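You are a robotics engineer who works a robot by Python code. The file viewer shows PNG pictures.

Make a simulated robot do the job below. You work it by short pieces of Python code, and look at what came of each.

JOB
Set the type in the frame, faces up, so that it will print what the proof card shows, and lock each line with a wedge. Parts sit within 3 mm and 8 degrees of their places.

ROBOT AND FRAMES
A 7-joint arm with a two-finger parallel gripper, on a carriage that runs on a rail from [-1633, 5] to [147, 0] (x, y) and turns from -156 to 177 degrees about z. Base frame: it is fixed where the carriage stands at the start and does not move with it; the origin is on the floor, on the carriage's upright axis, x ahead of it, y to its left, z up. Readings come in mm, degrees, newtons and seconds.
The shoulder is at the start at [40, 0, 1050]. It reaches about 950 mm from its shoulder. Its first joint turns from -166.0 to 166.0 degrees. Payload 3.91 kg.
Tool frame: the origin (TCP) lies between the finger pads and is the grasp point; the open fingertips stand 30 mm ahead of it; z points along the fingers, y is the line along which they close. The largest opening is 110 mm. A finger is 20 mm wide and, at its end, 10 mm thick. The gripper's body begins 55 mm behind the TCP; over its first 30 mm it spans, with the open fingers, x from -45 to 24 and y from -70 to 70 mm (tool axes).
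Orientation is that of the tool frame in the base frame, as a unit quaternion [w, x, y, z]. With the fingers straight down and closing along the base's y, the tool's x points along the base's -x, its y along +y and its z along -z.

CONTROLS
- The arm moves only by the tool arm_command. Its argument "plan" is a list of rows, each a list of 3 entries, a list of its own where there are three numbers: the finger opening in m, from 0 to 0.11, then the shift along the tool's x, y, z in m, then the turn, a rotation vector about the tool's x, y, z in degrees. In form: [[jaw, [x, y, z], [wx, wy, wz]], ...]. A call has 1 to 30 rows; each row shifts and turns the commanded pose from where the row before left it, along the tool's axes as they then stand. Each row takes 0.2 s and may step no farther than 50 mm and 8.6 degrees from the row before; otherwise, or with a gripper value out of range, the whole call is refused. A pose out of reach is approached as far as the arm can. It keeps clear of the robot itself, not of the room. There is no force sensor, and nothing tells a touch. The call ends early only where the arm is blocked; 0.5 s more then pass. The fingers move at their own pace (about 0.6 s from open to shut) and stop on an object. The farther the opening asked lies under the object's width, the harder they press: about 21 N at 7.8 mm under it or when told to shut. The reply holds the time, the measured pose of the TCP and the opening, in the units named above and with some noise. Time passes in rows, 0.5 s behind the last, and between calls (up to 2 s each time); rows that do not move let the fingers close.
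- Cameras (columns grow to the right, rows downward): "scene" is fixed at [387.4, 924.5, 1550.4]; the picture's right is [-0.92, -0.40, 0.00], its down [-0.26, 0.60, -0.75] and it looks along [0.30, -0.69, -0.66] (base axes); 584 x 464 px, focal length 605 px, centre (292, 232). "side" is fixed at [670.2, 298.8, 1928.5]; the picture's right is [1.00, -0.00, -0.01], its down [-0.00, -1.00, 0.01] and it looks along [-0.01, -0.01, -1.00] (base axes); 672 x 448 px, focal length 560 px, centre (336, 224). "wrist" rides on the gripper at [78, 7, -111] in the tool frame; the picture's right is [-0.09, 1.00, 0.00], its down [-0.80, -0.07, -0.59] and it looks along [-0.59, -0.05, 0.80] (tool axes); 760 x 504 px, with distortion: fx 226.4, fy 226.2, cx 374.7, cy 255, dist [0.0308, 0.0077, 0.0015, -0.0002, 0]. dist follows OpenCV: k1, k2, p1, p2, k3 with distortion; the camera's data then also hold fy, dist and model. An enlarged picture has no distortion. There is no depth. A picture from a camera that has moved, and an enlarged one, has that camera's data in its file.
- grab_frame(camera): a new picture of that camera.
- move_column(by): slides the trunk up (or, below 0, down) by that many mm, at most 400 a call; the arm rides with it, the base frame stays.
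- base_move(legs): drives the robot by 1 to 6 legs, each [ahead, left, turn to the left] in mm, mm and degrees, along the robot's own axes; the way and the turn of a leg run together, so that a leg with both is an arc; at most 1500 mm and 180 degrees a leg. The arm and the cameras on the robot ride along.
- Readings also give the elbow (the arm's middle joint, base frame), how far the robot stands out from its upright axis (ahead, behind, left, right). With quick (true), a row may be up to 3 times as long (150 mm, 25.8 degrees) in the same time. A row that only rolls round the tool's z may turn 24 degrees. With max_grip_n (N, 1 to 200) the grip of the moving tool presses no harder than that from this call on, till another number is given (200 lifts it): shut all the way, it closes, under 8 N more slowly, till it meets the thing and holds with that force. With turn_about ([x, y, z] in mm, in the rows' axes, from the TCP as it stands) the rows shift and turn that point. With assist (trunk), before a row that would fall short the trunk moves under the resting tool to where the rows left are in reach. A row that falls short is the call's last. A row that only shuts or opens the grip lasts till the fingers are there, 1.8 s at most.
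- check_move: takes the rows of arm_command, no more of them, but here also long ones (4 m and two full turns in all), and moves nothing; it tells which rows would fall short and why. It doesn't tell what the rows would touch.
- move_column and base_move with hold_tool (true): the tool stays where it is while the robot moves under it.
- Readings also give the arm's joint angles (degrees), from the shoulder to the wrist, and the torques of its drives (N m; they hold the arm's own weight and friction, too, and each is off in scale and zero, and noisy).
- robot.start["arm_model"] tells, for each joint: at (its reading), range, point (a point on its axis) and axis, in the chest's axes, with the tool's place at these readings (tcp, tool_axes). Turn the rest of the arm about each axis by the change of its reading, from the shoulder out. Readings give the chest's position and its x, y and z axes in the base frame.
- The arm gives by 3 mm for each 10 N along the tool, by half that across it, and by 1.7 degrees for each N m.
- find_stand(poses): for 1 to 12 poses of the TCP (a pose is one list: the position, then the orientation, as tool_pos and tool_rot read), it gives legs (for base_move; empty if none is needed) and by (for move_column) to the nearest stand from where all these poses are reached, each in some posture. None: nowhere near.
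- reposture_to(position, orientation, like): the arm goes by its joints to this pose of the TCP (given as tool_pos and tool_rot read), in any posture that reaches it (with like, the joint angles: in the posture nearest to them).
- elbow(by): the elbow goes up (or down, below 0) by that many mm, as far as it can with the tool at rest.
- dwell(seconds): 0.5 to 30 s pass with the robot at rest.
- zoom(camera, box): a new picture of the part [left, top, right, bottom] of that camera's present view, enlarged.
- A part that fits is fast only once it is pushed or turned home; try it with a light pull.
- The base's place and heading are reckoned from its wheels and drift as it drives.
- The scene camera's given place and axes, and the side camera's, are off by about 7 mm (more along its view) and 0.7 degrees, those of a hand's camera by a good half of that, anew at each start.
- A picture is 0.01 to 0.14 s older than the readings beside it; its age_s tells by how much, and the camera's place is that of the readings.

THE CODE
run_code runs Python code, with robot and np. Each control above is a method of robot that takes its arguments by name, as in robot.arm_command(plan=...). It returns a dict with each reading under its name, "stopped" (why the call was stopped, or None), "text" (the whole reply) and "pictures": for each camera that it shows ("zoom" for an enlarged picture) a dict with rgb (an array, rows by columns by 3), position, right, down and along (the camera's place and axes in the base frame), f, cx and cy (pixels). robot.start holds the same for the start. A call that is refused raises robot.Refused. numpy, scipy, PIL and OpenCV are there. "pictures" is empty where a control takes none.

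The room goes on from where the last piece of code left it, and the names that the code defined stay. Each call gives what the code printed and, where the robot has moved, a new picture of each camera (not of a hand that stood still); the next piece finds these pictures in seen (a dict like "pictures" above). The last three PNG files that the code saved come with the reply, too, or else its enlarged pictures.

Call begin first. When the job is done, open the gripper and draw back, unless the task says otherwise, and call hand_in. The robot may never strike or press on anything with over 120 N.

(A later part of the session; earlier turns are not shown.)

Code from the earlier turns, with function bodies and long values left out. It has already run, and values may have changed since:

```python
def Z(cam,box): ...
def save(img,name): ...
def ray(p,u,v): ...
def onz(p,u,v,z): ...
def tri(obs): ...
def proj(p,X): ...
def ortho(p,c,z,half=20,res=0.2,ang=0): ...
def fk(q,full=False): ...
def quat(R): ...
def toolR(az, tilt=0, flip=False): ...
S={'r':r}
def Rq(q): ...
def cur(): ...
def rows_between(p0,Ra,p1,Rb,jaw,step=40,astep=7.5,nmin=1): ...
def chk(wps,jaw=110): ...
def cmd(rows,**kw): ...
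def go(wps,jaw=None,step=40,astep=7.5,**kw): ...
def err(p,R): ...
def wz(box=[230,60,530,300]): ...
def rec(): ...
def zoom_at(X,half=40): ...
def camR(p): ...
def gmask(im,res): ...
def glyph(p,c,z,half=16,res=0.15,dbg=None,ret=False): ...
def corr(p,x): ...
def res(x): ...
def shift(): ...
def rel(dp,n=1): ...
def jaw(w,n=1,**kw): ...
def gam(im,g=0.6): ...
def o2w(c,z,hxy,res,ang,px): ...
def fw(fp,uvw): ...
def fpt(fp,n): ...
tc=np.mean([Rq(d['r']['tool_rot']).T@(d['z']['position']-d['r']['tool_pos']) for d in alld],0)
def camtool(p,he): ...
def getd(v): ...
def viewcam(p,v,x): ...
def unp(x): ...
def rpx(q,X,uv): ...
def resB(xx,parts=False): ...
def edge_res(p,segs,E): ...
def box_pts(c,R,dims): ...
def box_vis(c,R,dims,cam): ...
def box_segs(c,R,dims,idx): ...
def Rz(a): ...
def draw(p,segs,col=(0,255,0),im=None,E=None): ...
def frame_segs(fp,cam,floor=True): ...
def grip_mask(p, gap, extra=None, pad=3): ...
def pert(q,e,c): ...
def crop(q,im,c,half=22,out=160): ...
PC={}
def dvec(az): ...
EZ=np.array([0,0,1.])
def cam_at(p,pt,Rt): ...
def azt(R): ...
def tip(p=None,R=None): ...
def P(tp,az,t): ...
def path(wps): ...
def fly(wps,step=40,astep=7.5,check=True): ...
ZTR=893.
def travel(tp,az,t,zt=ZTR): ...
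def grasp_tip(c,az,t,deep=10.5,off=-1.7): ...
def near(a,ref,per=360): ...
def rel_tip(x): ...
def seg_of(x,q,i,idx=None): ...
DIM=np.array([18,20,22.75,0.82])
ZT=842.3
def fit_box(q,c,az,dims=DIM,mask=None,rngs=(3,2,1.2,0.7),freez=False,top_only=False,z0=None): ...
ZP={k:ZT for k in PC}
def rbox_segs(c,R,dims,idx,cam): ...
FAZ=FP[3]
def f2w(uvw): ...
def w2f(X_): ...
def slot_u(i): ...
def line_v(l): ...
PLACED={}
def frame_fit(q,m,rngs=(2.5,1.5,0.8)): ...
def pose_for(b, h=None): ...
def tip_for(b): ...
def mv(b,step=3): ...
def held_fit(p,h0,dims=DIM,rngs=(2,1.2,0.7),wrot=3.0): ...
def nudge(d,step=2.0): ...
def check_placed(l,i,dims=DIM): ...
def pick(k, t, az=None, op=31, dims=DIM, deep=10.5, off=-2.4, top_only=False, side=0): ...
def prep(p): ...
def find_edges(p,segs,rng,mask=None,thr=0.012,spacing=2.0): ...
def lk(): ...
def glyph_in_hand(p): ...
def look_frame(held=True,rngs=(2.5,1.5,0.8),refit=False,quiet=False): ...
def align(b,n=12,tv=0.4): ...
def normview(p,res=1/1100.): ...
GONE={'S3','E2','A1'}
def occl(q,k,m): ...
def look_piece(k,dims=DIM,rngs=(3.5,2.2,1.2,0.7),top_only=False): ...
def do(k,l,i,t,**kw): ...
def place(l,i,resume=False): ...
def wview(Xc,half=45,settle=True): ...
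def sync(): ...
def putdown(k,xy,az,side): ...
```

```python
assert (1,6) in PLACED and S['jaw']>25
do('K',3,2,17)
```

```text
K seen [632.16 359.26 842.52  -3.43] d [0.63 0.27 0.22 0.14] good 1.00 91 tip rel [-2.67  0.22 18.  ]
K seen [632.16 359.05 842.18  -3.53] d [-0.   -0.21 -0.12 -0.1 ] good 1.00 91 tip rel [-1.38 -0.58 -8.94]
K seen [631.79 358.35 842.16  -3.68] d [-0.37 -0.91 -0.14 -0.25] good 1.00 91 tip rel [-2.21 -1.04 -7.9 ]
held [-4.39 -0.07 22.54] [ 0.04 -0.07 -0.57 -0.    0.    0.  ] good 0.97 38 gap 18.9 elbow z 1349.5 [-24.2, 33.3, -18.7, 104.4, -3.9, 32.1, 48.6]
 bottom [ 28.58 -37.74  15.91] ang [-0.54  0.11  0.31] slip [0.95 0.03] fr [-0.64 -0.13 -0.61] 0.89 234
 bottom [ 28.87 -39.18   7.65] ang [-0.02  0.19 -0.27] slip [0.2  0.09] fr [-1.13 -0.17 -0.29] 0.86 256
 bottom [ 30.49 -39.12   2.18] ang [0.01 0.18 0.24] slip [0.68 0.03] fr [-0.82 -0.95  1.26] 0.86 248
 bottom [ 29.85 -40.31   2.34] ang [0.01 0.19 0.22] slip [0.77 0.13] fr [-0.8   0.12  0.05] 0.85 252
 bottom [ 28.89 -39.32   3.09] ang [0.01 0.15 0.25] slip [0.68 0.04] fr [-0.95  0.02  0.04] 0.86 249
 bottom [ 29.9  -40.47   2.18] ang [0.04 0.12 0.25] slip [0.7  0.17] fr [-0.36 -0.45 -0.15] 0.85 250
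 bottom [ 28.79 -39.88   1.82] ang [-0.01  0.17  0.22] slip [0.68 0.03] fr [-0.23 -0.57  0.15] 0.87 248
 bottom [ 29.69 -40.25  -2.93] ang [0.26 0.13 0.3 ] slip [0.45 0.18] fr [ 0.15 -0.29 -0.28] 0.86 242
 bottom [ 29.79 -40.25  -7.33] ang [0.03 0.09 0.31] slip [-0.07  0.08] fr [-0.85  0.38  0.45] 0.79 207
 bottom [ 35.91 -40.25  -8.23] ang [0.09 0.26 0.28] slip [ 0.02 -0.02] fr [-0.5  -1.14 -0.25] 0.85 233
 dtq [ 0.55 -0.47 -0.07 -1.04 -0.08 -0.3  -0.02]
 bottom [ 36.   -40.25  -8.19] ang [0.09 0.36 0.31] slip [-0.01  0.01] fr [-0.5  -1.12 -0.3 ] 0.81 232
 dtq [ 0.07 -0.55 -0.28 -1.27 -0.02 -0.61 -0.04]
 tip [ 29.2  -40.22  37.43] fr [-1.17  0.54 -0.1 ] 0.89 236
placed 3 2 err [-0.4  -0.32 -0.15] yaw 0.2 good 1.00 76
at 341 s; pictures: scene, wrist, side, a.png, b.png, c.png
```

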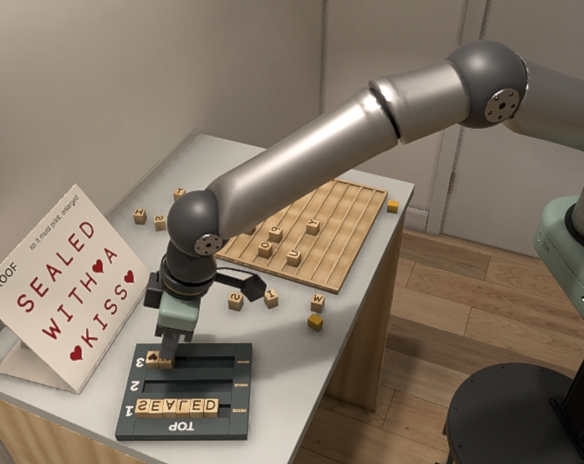

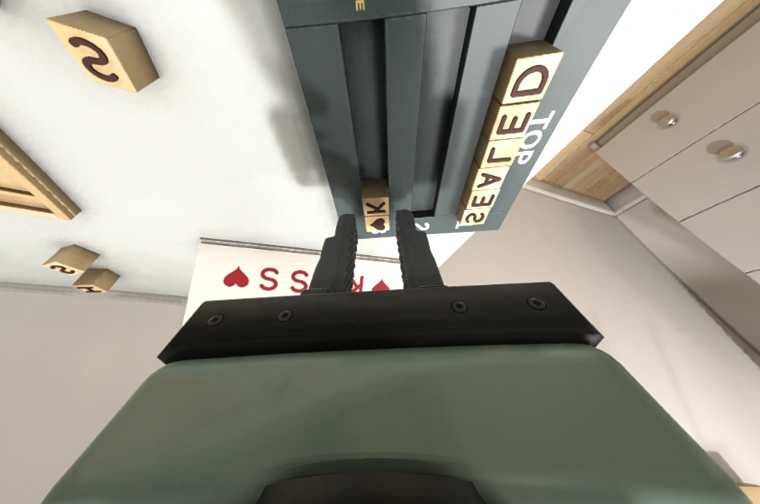

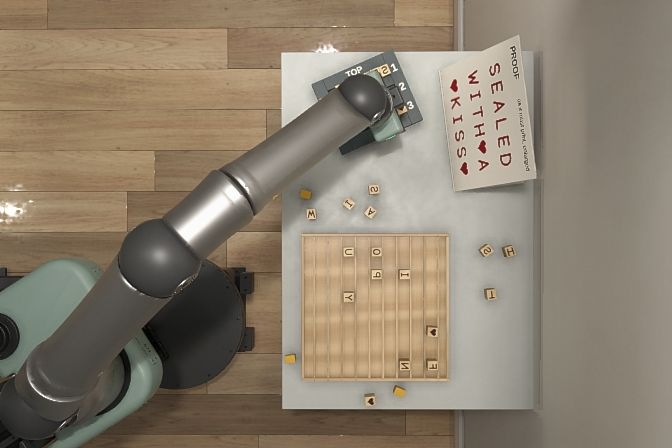

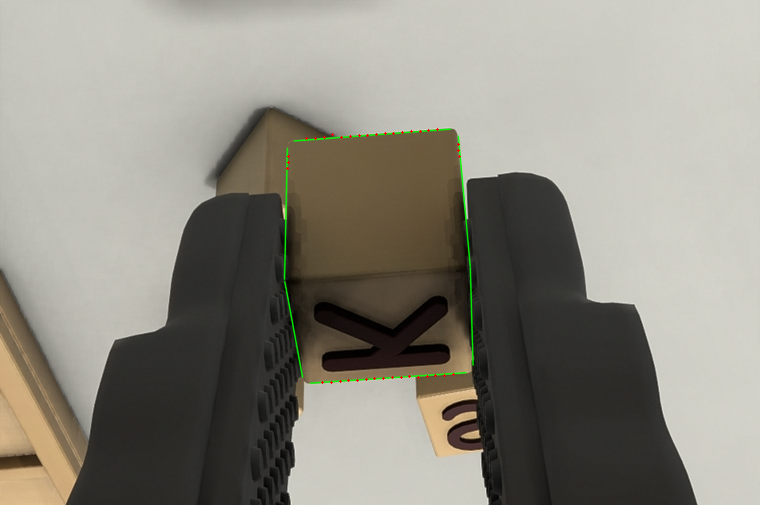

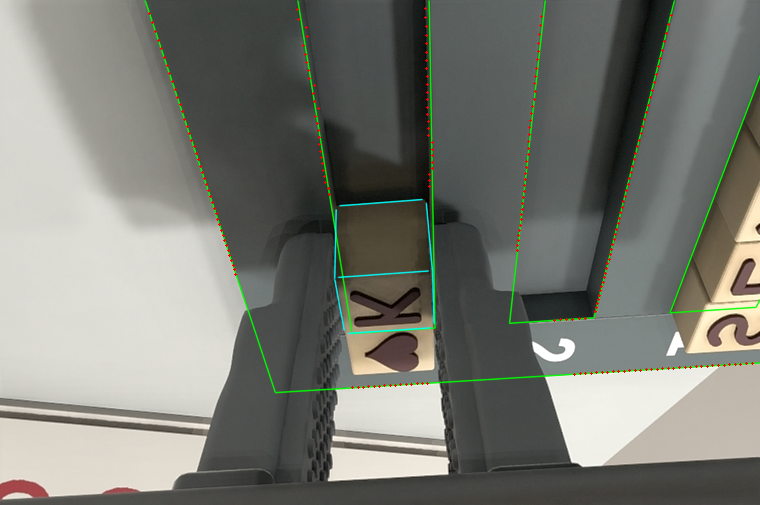

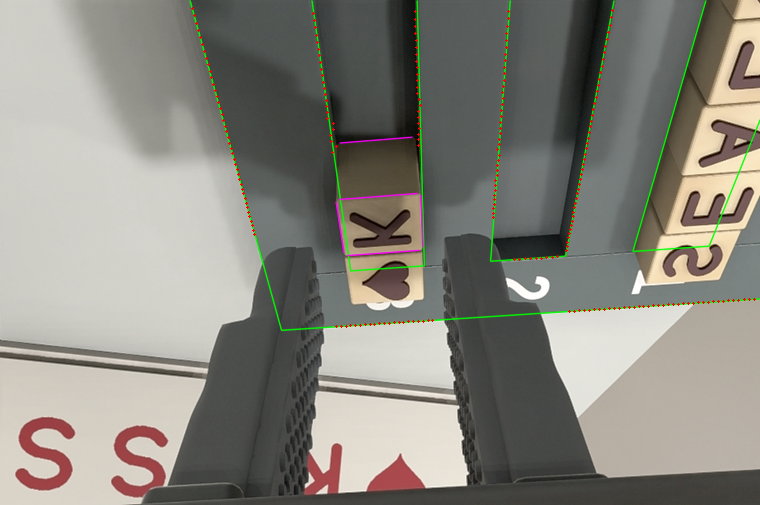

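```python
def pick(k,t,az=None,op=31,dims=DIM,deep=10.5,off=-2.4,top_only=False,side=0,lat=0,fine=False):
    d=np.array(dims,float)
    if side%180: d[[0,1]]=d[[1,0]]
    x=PC[k].copy();x[3]+=side
    if az is not None:x[3]=near(x[3],az)
    x[2]=ZP[k];PC[k]=x
    if abs(S['jaw']-op)>=3: jaw(op)
    g=lambda x:grasp_tip(x,x[3],t,deep,off)+lat*dvec(x[3]+90)
    travel(g(x)+EZ*(deep+16),x[3],t)
    xn,good=look_piece(k,d,top_only=top_only);save(S['dbg'],'a.png')
    if good<0.6 or np.linalg.norm(xn[:3]-x[:3])>5 or abs(xn[3]-x[3])>4:raise RuntimeError('poor fit')
    PC[k]=xn
    fly([(g(xn)+EZ*(deep+4),xn[3],t)],step=7)
    for it in range(4):
        xn,good=look_piece(k,d,rngs=(2.5,1.5,0.7),top_only=top_only)
        if good<0.55 or np.linalg.norm(xn[:3]-PC[k][:3])>4:raise RuntimeError('poor fit 1')
        e=Rz(xn[3]).T@(g(xn)+EZ*(deep+4)-tip())
        if abs(e[1])<(0.8 if fine else 2) or it==3:break
        p,R=S['cmd'];go([(p+0.75*Rz(xn[3])@e,R)],step=3)
    p,R=S['cmd'];go([(p+Rz(xn[3])@(e*[0.7,0.5,0.8])-EZ*(deep+4),R)],step=5)
    for it in range(3):
        xn,good=look_piece(k,d,rngs=(2.5,1.5,0.7),top_only=top_only);save(S['dbg'],'a.png')
        if good<0.55 or np.linalg.norm(xn[:3]-PC[k][:3])>4:raise RuntimeError('poor fit 2')
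        e=Rz(xn[3]).T@(g(xn)-tip())
        if np.all(np.abs(e)<[1.0,1.3,1.0]) or it==2:break
        p,R=S['cmd'];go([(p+0.75*Rz(xn[3])@e,R)],step=3)
    pt,Rt=S['cmd'];c=Rt.T@(xn[:3]-pt);c[1]=0
    h0=(c,toolR(0,azt(Rt)[1]).T)
    r=jaw(d[1]-10);gap=r['finger_gap']
    if not d[1]-2.5<gap<d[1]:raise RuntimeError('gap %.1f'%gap)
    fly([(tip()+EZ*12,xn[3],t),(np.r_[tip()[:2],ZTR],xn[3],t)],step=14)
    q,pt,Rt,p=wview(tip(),42);h,dx,good,n,im=held_fit(p,h0,d);save(im,'a.png')
    print('held',h[0],dx,'good %.2f'%good,n,'gap',S['r']['finger_gap'],'elbow z',S['r']['elbow'][2],S['r']['joint angles'])
    if good<0.6 or np.linalg.norm(dx[:3])>2.5:raise RuntimeError('held fit')
    h=(0.5*(h[0]+h0[0]),h[1])
    S['held']=h;S['hdim']=d;S['pt']=np.degrees(np.arctan2(h0[1].T[0,2],-h0[1].T[2,2]));S['k']=k
pick('W',19,az=183,op=26.5,lat=0.8,fine=True);GONE.add('W')
```

```text
W seen [604.07 315.69 842.29 183.15] d [ 0.23 -0.48 -0.01  0.47] good 0.99 88 tip rel [-2.29  1.   19.97]
W seen [603.9  315.63 842.44 183.15] d [-0.17 -0.06  0.14 -0.  ] good 1.00 88 tip rel [-2.93  1.68  6.57]
W seen [604.75 315.75 842.33 183.11] d [ 0.68  0.06  0.03 -0.04] good 1.00 88 tip rel [-2.39  0.75  6.42]
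W seen [604.61 315.95 842.57 182.94] d [ 0.54  0.26  0.27 -0.21] good 0.98 86 tip rel [-2.67 -0.49 -8.54]
W seen [604.11 316.59 842.71 183.07] d [ 0.04  0.9   0.41 -0.08] good 0.99 87 tip rel [-3.16  0.47 -6.88]
held [-5.17  0.1  24.15] [ 0.06  0.1  -0.37  0.    0.   -0.  ] good 1.00 33 gap 19.0 elbow z 1267.6 [32.2, 51.0, 47.9, 88.2, -25.3, 71.7, -130.6]
at 355 s; pictures: scene, wrist, side, a.png
```

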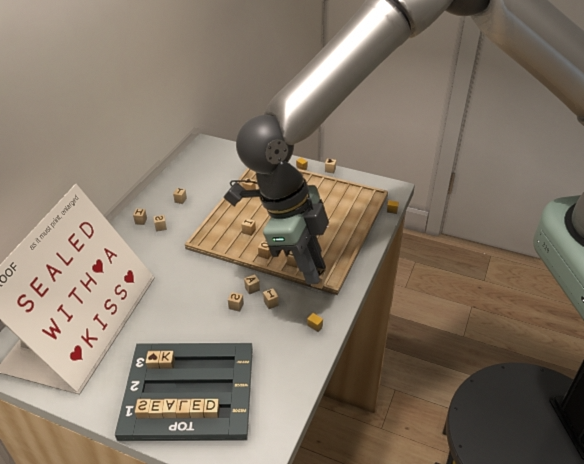

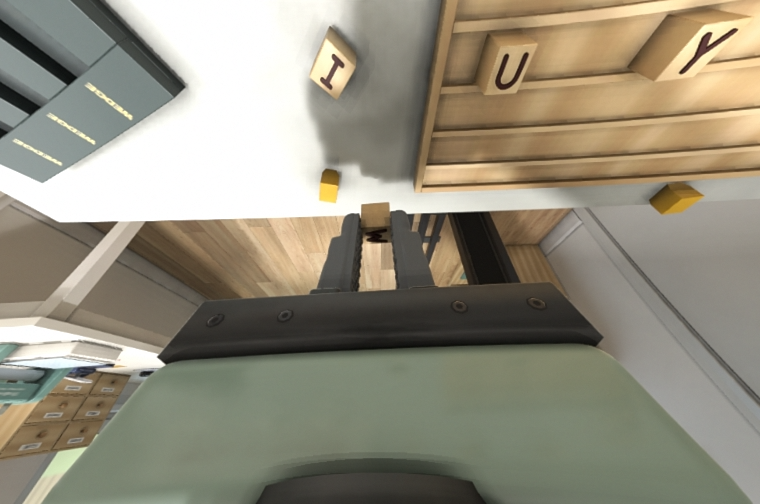

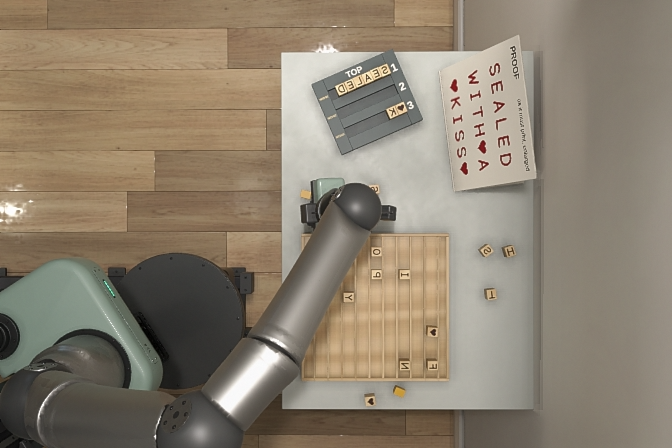

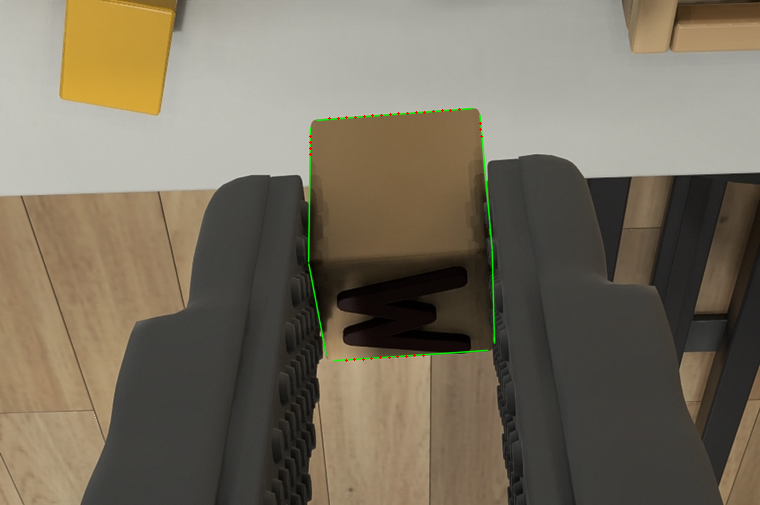

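```python
place(2,1)
```

```text
bottom [45.94 -1.08 18.71] ang [-0.41  0.19 -0.28] slip [-2.6  -0.32] fr [-0.26 -0.2  -0.34] 0.89 229
 bottom [49.7   0.22  6.1 ] ang [ 0.1  -0.32  0.22] slip [ 0.05 -0.04] fr [-0.62 -0.16  0.33] 0.88 219
 bottom [49.43  0.28  1.88] ang [0.1  0.19 0.21] slip [-0.    0.02] fr [-0.35 -0.47 -0.  ] 0.87 215
 bottom [49.28  0.26 -3.32] ang [0.11 0.17 0.21] slip [ 0.   -0.01] fr [-0.21 -0.47  0.26] 0.87 209
 bottom [49.08 -0.46 -7.75] ang [0.3  0.17 0.26] slip [0.01 0.02] fr [-0.41 -0.84 -0.  ] 0.91 221
 bottom [53.41  0.13 -7.26] ang [0.13 0.14 0.22] slip [ 0.08 -0.03] fr [-0.65 -0.95 -0.62] 0.85 197
 dtq [-1.5  -1.08  0.64 -0.38  0.34 -0.14 -0.01]
 bottom [54.12  0.53 -7.2 ] ang [0.03 0.45 0.11] slip [ 0.1  -0.02] fr [-0.68 -0.67  0.13] 0.84 196
 dtq [-1.18 -1.3   0.95 -1.65  0.31 -0.79  0.03]
 tip [45.67  1.66 39.36] fr [-1.06  0.24 -0.82] 0.97 230
placed 2 1 err [-1.21  0.54 -0.18] yaw 0.2 good 1.00 73
at 372 s; pictures: scene, wrist, side, b.png, c.png
```

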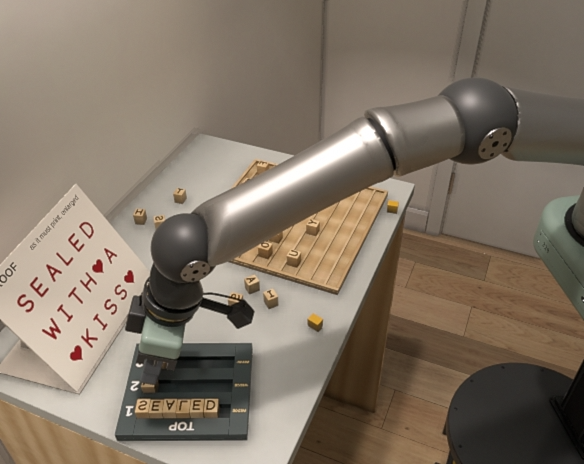

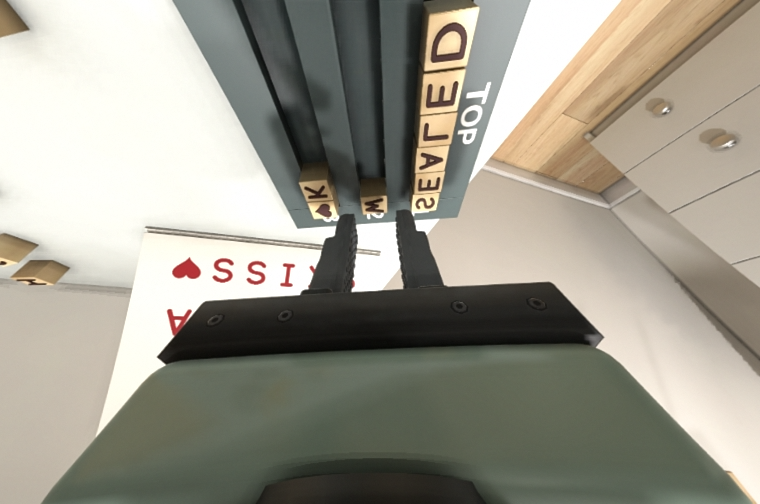

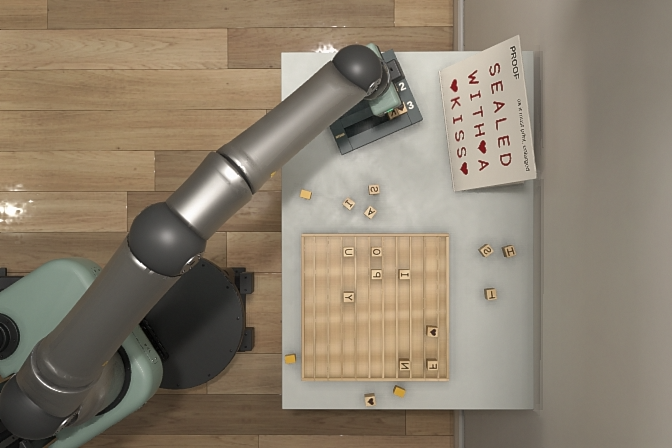

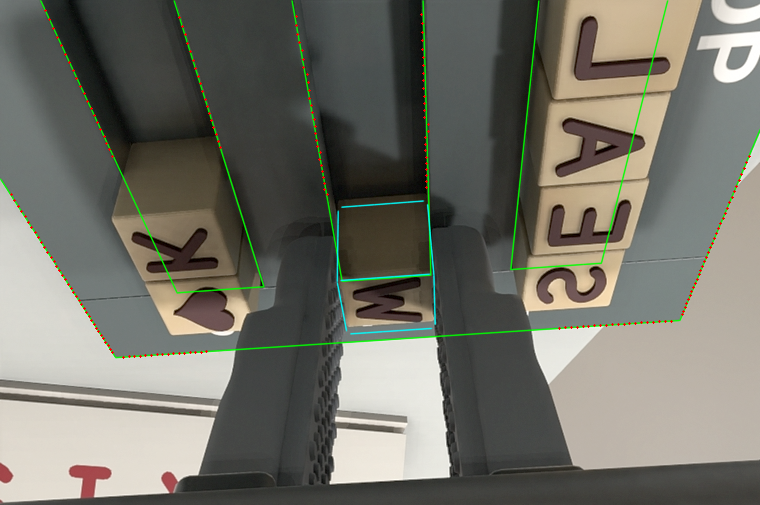

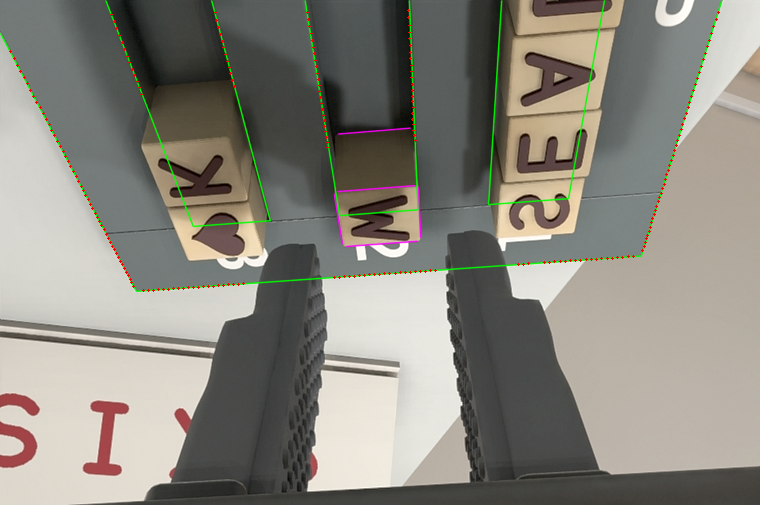

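```python
def refit_held():
    q,pt,Rt,p=wview(tip(),42);h,dx,good,n,im=held_fit(p,S['held'],S['hdim'],rngs=(2.5,1.5,0.7))
    ray_=np.array([0,0,30.])-tc;ray_/=np.linalg.norm(ray_);d=dx[:3]-0.6*(dx[:3]@ray_)*ray_
    print(' refit',dx[:3],'good %.2f'%good,n);save(im,'a.png')
    if good>0.75 and n>20 and np.linalg.norm(d)<3.5:S['held']=(S['held'][0]+d,S['held'][1])
def place(l,i,resume=False):
    v=line_v(l);uT=slot_u(i);uP=uT if i==1 else min(uT,PLACED[(l,i-1)]-18)
    S['paz']=FAZ;u0=uP-4.2;S['gref']=0
    if not resume: travel(tip_for([u0,v,18]),FAZ,S['pt']);refit_held()
    S['held']=(S['held'][0]*[1,0,1]+[0,-0.03,0],S['held'][1])
    b,ang=look_frame(rngs=(3.5,2,1.2,0.8));S['gref']=S['slip']
    if not resume:
        if S['fg']<0.6 or np.abs(b-[u0,v,18]).max()>5.5:save(S['dbg'],'b.png');raise RuntimeError('hover')
        go([pose_for([u0,v,8])],step=5);look_frame()
    for tr in range(5):
        b=align([u0,v,2.0]);tq=np.array(S['r']['joint torques']);nudge([0,0.4*(v-b[1]),-3.0-b[2]],step=1.7);b,ang=look_frame();save(S['dbg'],'b.png')
        dt=np.array(S['r']['joint torques'])-tq
        if np.abs(S['slip']).max()>2.5:raise RuntimeError('slipped')
        if b[2]<-1.4 and dt[1]<2.5:break
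        print('not in; lifting',dt);nudge([0,0,5]);look_frame()
    else: raise RuntimeError('no entry')
    nudge([0,0.5*(v-b[1]),-7.6-b[2]],step=1.7);b,_=look_frame();tq=np.array(S['r']['joint torques'])
    if b[2]>-5.5 or np.abs(S['slip']).max()>2.5:save(S['dbg'],'b.png');raise RuntimeError('stuck')
    nudge([uT+0.9-b[0],0,-8.2-b[2]],step=1.2)
    for j in range(4):
        b,_=look_frame();dt=np.array(S['r']['joint torques'])-tq;print(' dtq',dt)
        if dt[5]<-0.4 or b[0]>uT+2.0 or j==3 or np.abs(S['slip']).max()>2:break
        nudge([1.0,0,0],step=1.2)
    save(S['dbg'],'b.png')
    jaw(26.5);nudge([0,0,14],step=5);nudge([-6,0,16],step=10)
    PLACED[(l,i)]=uT;look_frame(held=False);o=check_placed(l,i);save(S['dbg'],'c.png')
    if abs(o[0])<4:PLACED[(l,i)]=slot_u(i)+o[0]
do('I1',2,2,16,op=28,fine=True)
```

```text
I1 seen [677.13 336.45 842.41  49.56] d [ 0.05 -0.07  0.11 -0.76] good 0.99 91 tip rel [-1.15  2.03 15.99]
I1 seen [677.06 335.86 842.35  49.39] d [-0.07 -0.59  0.05 -0.16] good 0.98 91 tip rel [-2.66 -1.69  6.99]
I1 seen [677.91 336.69 842.92  49.52] d [ 0.79  0.24  0.62 -0.04] good 0.92 91 tip rel [-2.99 -0.78  7.8 ]
I1 seen [676.35 336.99 842.64  49.51] d [-0.77  0.53  0.34 -0.05] good 1.00 91 tip rel [-2.96 -0.9  -7.4 ]
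held [-4.73 -0.15 23.02] [ 0.18 -0.15 -0.71  0.    0.   -0.  ] good 1.00 37 gap 19.1 elbow z 1349.0 [11.1, 34.0, 12.1, 101.5, -4.1, 30.2, -15.1]
 refit [ 0.41  0.03 -0.76] good 1.00 38
 bottom [30.52  2.08 18.6 ] ang [-0.54  0.24  0.04] slip [-0.02 -0.11] fr [-0.22 -1.12  0.2 ] 1.00 266
 bottom [29.3  -2.92  6.46] ang [0.02 0.15 0.04] slip [0.88 0.68] fr [-0.86 -1.15 -0.13] 0.90 273
 bottom [30.15 -0.49  2.89] ang [-0.01 -0.24 -0.49] slip [ 0.7  -0.01] fr [-0.06 -0.09 -0.25] 0.91 274
 bottom [30.14  0.6   2.43] ang [-0.03 -0.23 -0.49] slip [0.63 0.05] fr [-1.26 -0.37  0.61] 0.99 275
 bottom [30.11 -0.66  1.04] ang [-0.05 -0.19 -0.49] slip [0.63 0.12] fr [-0.3   0.04  0.78] 0.93 262
 bottom [28.49  0.28  2.1 ] ang [-0.04 -0.21 -0.49] slip [0.67 0.03] fr [-1.45 -0.32  0.17] 0.99 274
 bottom [28.52  0.66 -2.2 ] ang [-0.08 -0.2  -0.53] slip [0.45 0.16] fr [-0.77 -0.46  1.16] 1.00 252
 bottom [28.42 -0.21 -9.12] ang [ 0.02 -0.19 -0.48] slip [-0.01  0.1 ] fr [-0.49 -0.23  0.04] 0.90 240
 bottom [36.1  -0.1  -8.85] ang [-0.03  0.02 -0.47] slip [-0.   -0.16] fr [0.17 0.15 0.56] 0.91 224
 dtq [ 0.15 -0.46  0.27 -1.15 -0.09 -0.54  0.06]
 tip [26.84 -1.56 36.18] fr [-1.    0.17 -0.2 ] 0.92 261
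placed 2 2 err [-0.37 -0.24 -0.2 ] yaw 0.3 good 1.00 76
at 398 s; pictures: scene, wrist, side, a.png, b.png, c.png
```

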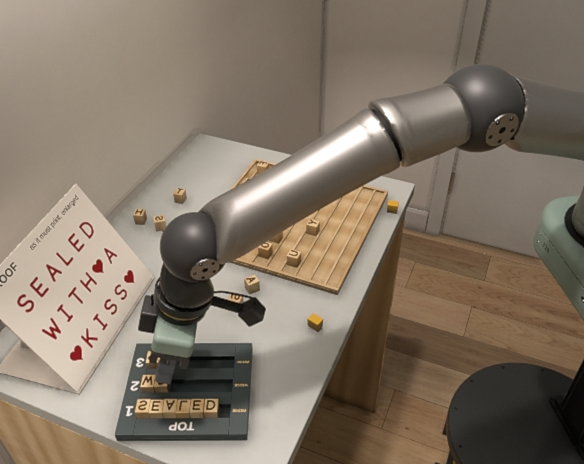

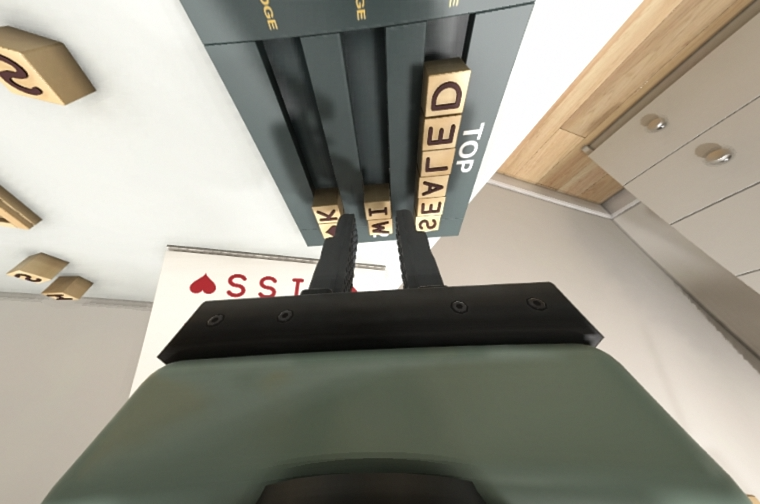

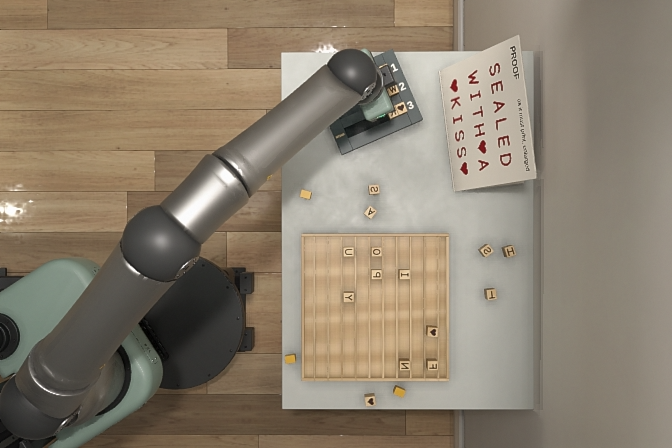

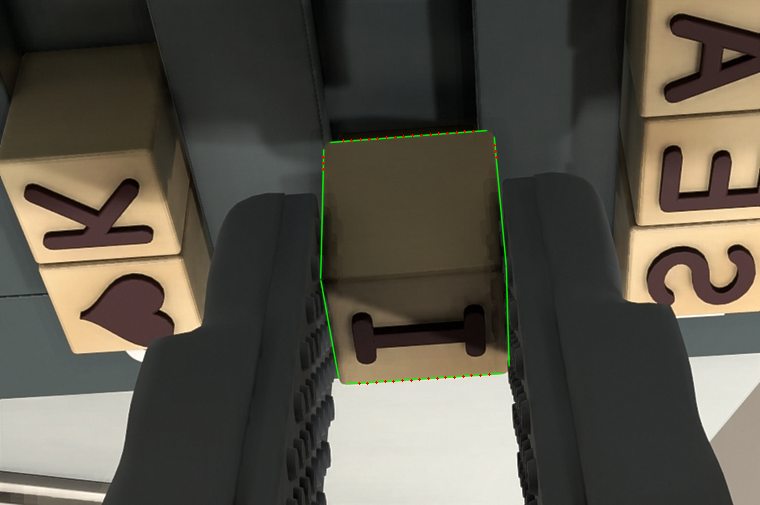

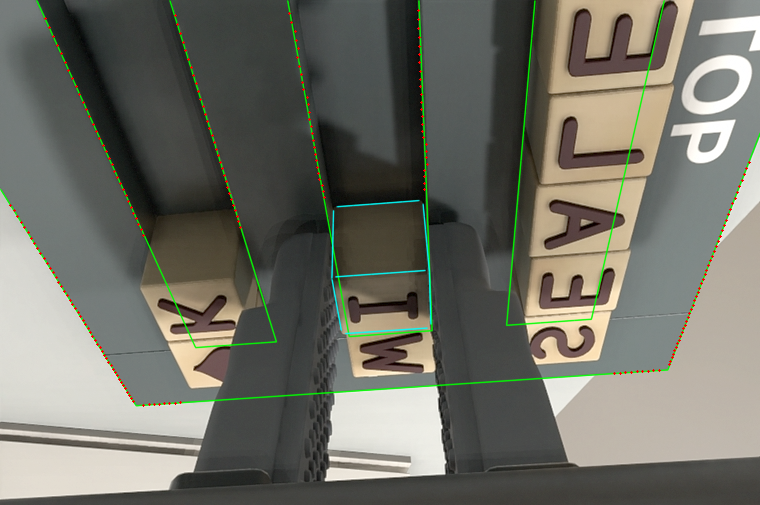

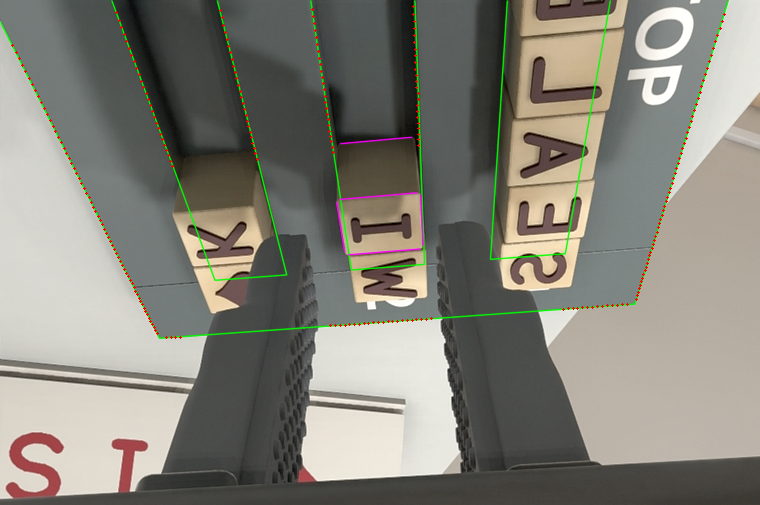

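```python
pick('T',20,az=6,side=180,deep=12,off=-0.5)
fly([([850,280,ZTR],40,S['pt'])])
putdown('T',[790,350],110,180)
print(PC['T'])
pick('T',12,az=-70);GONE.add('T')
```

```text
T seen [953.57 158.37 842.64   6.06] d [ 0.77 -0.15  0.34  0.12] good 0.99 91 tip rel [ 0.16  1.36 15.77]
T seen [954.29 159.27 842.63   6.05] d [ 0.73  0.9   0.33 -0.02] good 0.98 91 tip rel [-0.12  1.86  8.37]
T seen [953.67 158.88 842.56   5.99] d [ 0.1   0.51  0.26 -0.07] good 1.00 91 tip rel [-1.71  1.11 -8.09]
T seen [953.83 158.24 842.78   6.  ] d [ 0.26 -0.13  0.48 -0.06] good 0.99 91 tip rel [ 0.41  0.77 -8.87]
held [-2.5  -0.04 20.83] [ 0.14 -0.04 -0.69  0.    0.   -0.  ] good 1.00 42 gap 19.0 elbow z 1204.1 [20.9, 60.8, -3.0, 49.4, 1.6, 50.0, 3.8]
 top z 842.4 [ 0.25  1.73 -1.54  0.62 -0.23  0.05 -0.05]
T seen [790.94 346.81 842.45 110.17] d [0.01 0.45 0.15 0.17] good 0.99 91 tip rel [ 0.56  0.86 20.65]
[790.94 346.81 842.45 -69.83]
T seen [791.55 346.38 842.3  -70.13] d [ 0.61 -0.43 -0.   -0.29] good 0.98 91 tip rel [-3.   -0.07 15.23]
T seen [791.2  346.82 842.34 -70.03] d [-0.35  0.44  0.04  0.09] good 1.00 91 tip rel [-2.82  1.    6.93]
T seen [790.69 347.67 841.98 -70.23] d [-0.87  1.29 -0.32 -0.11] good 0.97 91 tip rel [-2.38  0.3  -6.51]
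T seen [791.46 346.82 842.49 -70.28] d [-0.09  0.44  0.19 -0.16] good 0.97 91 tip rel [-3.09  0.33 -7.82]
held [-4.46  0.03 22.45] [ 0.17  0.03 -0.53  0.    0.01 -0.  ] good 1.00 35 gap 19.0 elbow z 1201.9 [-10.5, 61.4, -26.0, 51.5, 11.6, 72.2, 95.9]
at 434 s; pictures: scene, wrist, side, b.png, a.png
```

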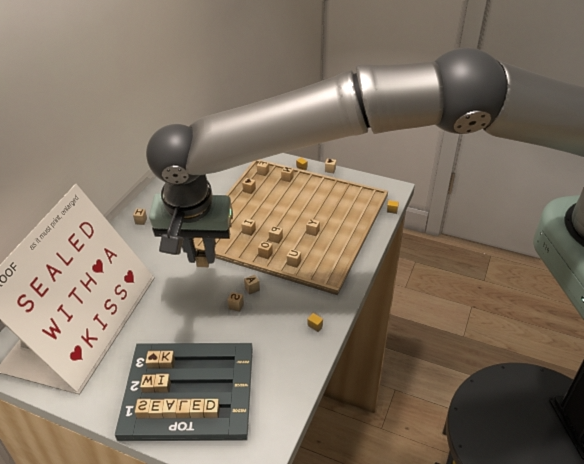

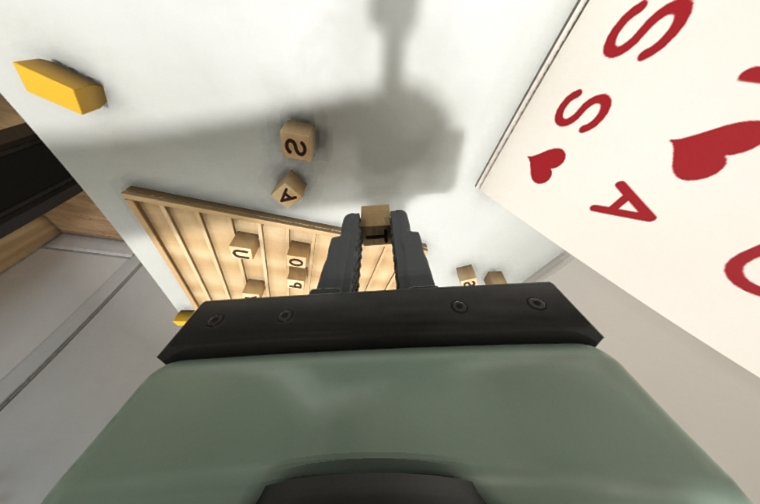

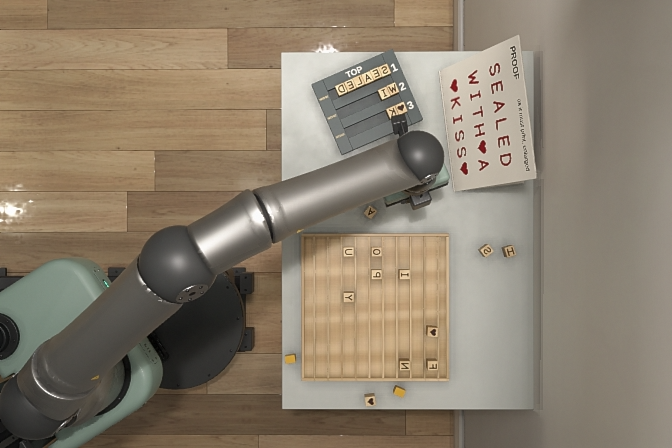

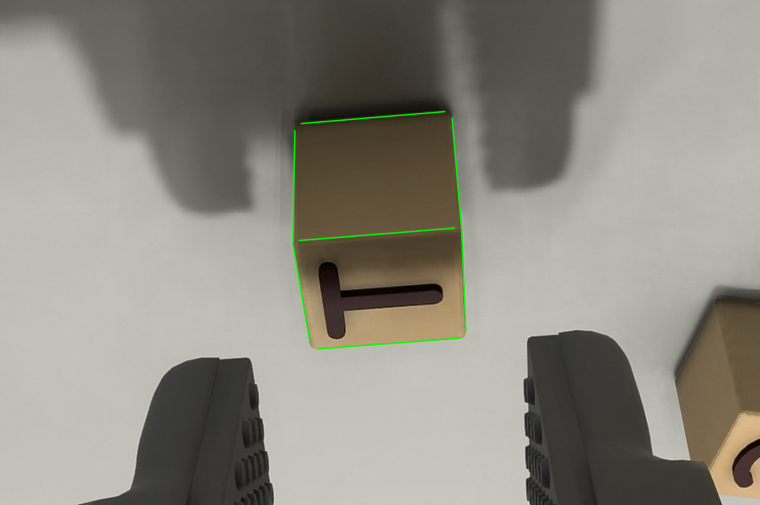

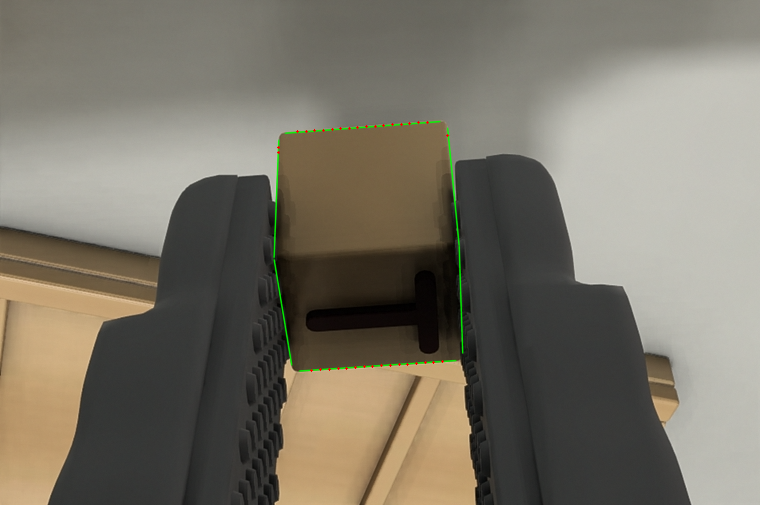

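```python
place(2,3)
pick('I2',10,az=90,side=180,top_only=False);GONE.add('I2')
```

```text
refit [ 0.43  0.05 -0.72] good 1.00 31
 bottom [10.15 -1.11 18.  ] ang [-0.13  0.08 -0.09] slip [0.28 2.05] fr [-0.23 -0.72 -0.11] 0.90 321
 bottom [13.17 -1.01  8.56] ang [-0.15  0.1  -0.1 ] slip [-0.41 -0.18] fr [-1.06  0.12  0.38] 0.91 319
 bottom [12.21  0.22  1.5 ] ang [-0.18  0.16 -0.11] slip [-0.2  -0.31] fr [-0.53  0.18 -0.56] 0.95 307
 bottom [12.29  0.28 -3.37] ang [-0.16  0.15 -0.12] slip [-0.28 -0.35] fr [-0.72 -0.19  0.18] 0.94 305
 bottom [13.85  0.32 -8.4 ] ang [-0.24  0.17 -0.09] slip [-0.28 -0.35] fr [0.1  0.26 0.8 ] 0.98 257
 bottom [16.27  0.55 -8.66] ang [ 0.25 -0.27 -0.19] slip [-0.34 -0.19] fr [-0.58 -0.36 -0.84] 0.91 288
 dtq [ 0.35  0.54 -0.01 -0.14  0.06 -0.13 -0.07]
 bottom [17.32  0.56 -8.66] ang [ 0.25 -0.26 -0.18] slip [-0.26 -0.37] fr [-0.81  0.24  0.24] 0.90 289
 dtq [ 0.42  0.38 -0.46 -0.06 -0.06 -0.1   0.02]
 bottom [18.36  0.56 -8.58] ang [ 0.26 -0.14 -0.2 ] slip [-0.26 -0.44] fr [-0.18 -0.36 -0.3 ] 0.91 287
 dtq [ 0.76 -0.14 -0.2  -1.13 -0.05 -0.43 -0.02]
 tip [10.57 -0.31 36.42] fr [-0.19 -0.24  0.  ] 0.92 307
placed 2 3 err [-0.45  0.46 -0.06] yaw -0.8 good 1.00 76
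I2 seen [783.66 198.56 850.65  89.94] d [-0.26 -0.06  0.35 -0.16] good 0.86 91 tip rel [-0.41 -1.34 15.94]
I2 seen [784.11 198.55 850.35  90.45] d [ 0.45 -0.01  0.05  0.51] good 0.88 91 tip rel [-2.35 -0.3   6.52]
I2 seen [783.61 198.69 850.45  90.16] d [-0.05  0.13  0.15  0.23] good 0.93 91 tip rel [-2.49 -0.11 -7.58]
I2 seen [783.72 198.21 850.3   90.28] d [ 0.06 -0.35  0.    0.34] good 0.93 91 tip rel [-2.21 -0.08 -8.88]
held [-4.48  0.   20.59] [-0.74  0.   -1.06  0.    0.   -0.  ] good 0.50 32 gap 18.8 elbow z 1285.8 [32.4, 46.2, 19.9, 79.3, -5.8, 54.0, -72.5]
Traceback (most recent call last):
  File "code52", line 3, in <module>
    pick('I2',10,az=90,side=180,top_only=False);GONE.add('I2')
    ~~~~^^^^^^^^^^^^^^^^^^^^^^^^^^^^^^^^^^^^^^^
  File "code48", line 35, in pick
    if good<0.6 or np.linalg.norm(dx[:3])>2.5:raise RuntimeError('held fit')
                                              ^^^^^^^^^^^^^^^^^^^^^^^^^^^^^^
RuntimeError: held fit
at 460 s; pictures: scene, wrist, side, b.png, c.png, a.png
```

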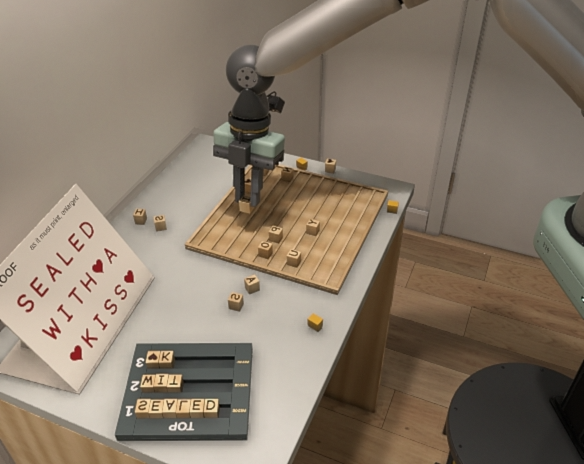

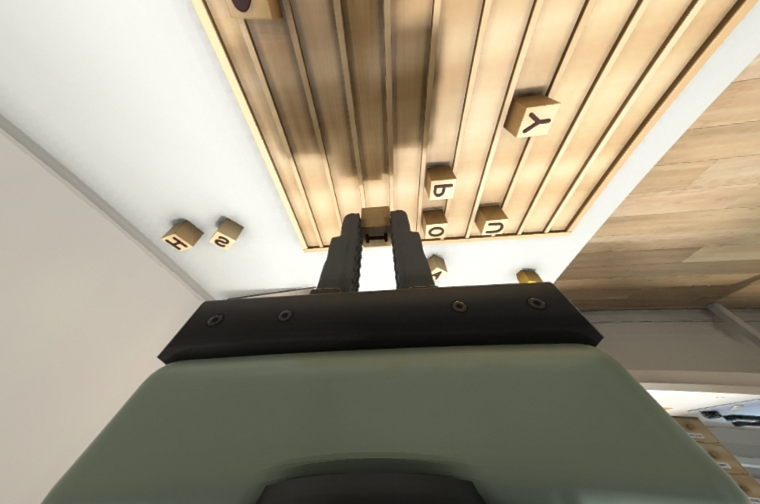

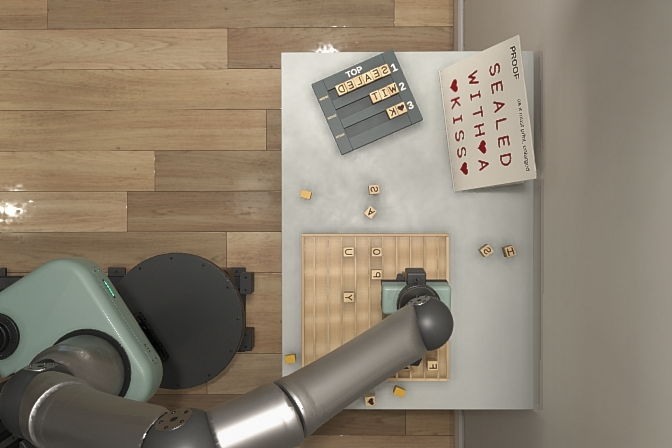

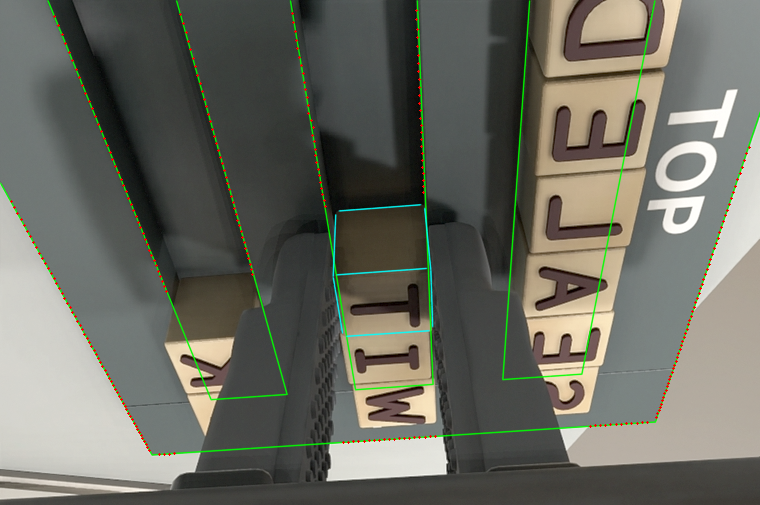

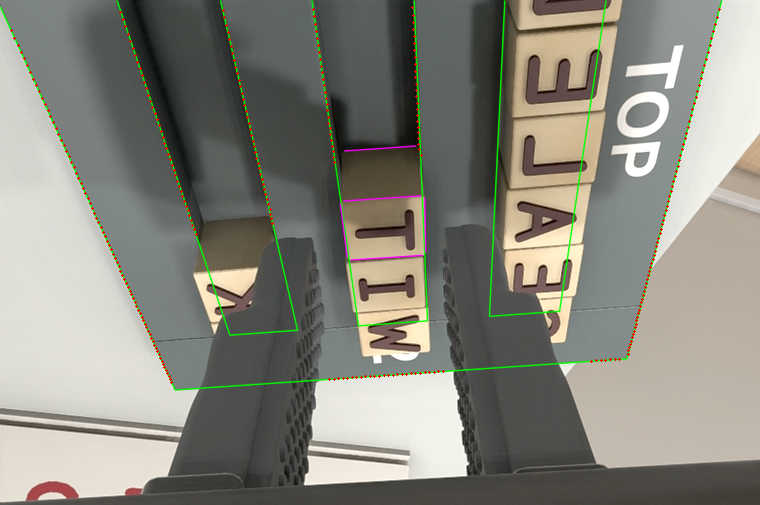

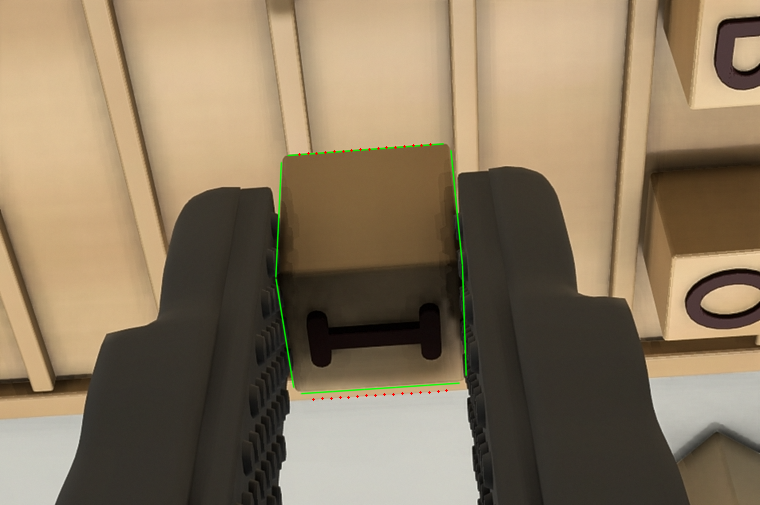

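```python
GONE.add('I2');S['held']=(np.array([-4.2,0,21.1]),toolR(0,10).T);S['hdim']=DIM;S['pt']=10
place(3,3)
```

```text
refit [-0.21  0.03 -0.12] good 1.00 34
 bottom [ 12.92 -39.13  15.14] ang [-0.42 -0.24  0.06] slip [-0.25  0.09] fr [-1.75 -0.76  0.24] 0.86 207
 bottom [ 12.01 -40.69   9.1 ] ang [ 0.03  0.37 -0.  ] slip [1.3 0.2] fr [-0.45 -0.49  0.43] 0.75 205
 bottom [ 13.29 -40.79   2.55] ang [-0.   -0.09 -0.54] slip [ 0.69 -0.03] fr [-0.19 -0.75  0.42] 0.83 205
 bottom [ 12.51 -39.72   2.83] ang [-0.   -0.05 -0.04] slip [ 0.7  -0.13] fr [-1.16 -0.21  0.13] 0.73 203
 bottom [ 12.73 -39.34  -2.83] ang [-0.03 -0.12 -0.16] slip [ 0.01 -0.2 ] fr [0.29 0.32 0.07] 0.77 151
 bottom [ 12.91 -39.4   -7.56] ang [ 0.09 -0.04 -0.18] slip [-0.   -0.12] fr [ 0.38  0.13 -0.53] 0.73 149
 bottom [ 17.19 -39.44  -7.75] ang [-0.07 -0.08 -0.13] slip [ 0.05 -0.07] fr [0.32 0.18 0.2 ] 0.80 143
 dtq [-0.25 -0.43  0.05  0.27  0.05 -0.03  0.08]
 bottom [ 18.59 -39.4   -7.66] ang [-0.   -0.11 -0.08] slip [ 0.02 -0.14] fr [ 0.5  -0.2   0.25] 0.70 142
 dtq [-0.06 -0.67  0.37 -0.27 -0.1  -0.15  0.08]
 bottom [ 18.79 -39.36  -7.6 ] ang [ 0.01 -0.02 -0.06] slip [ 0.01 -0.1 ] fr [ 0.46 -0.18  0.26] 0.63 138
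 dtq [ 0.71 -0.86 -0.11 -1.07 -0.11 -0.45  0.04]
 tip [ 10.57 -38.79  34.88] fr [-1.29  0.83  0.02] 0.82 191
placed 3 3 err [-0.79  0.54  0.26] yaw -0.1 good 1.00 76
at 477 s; pictures: scene, wrist, side, a.png, b.png, c.png
```

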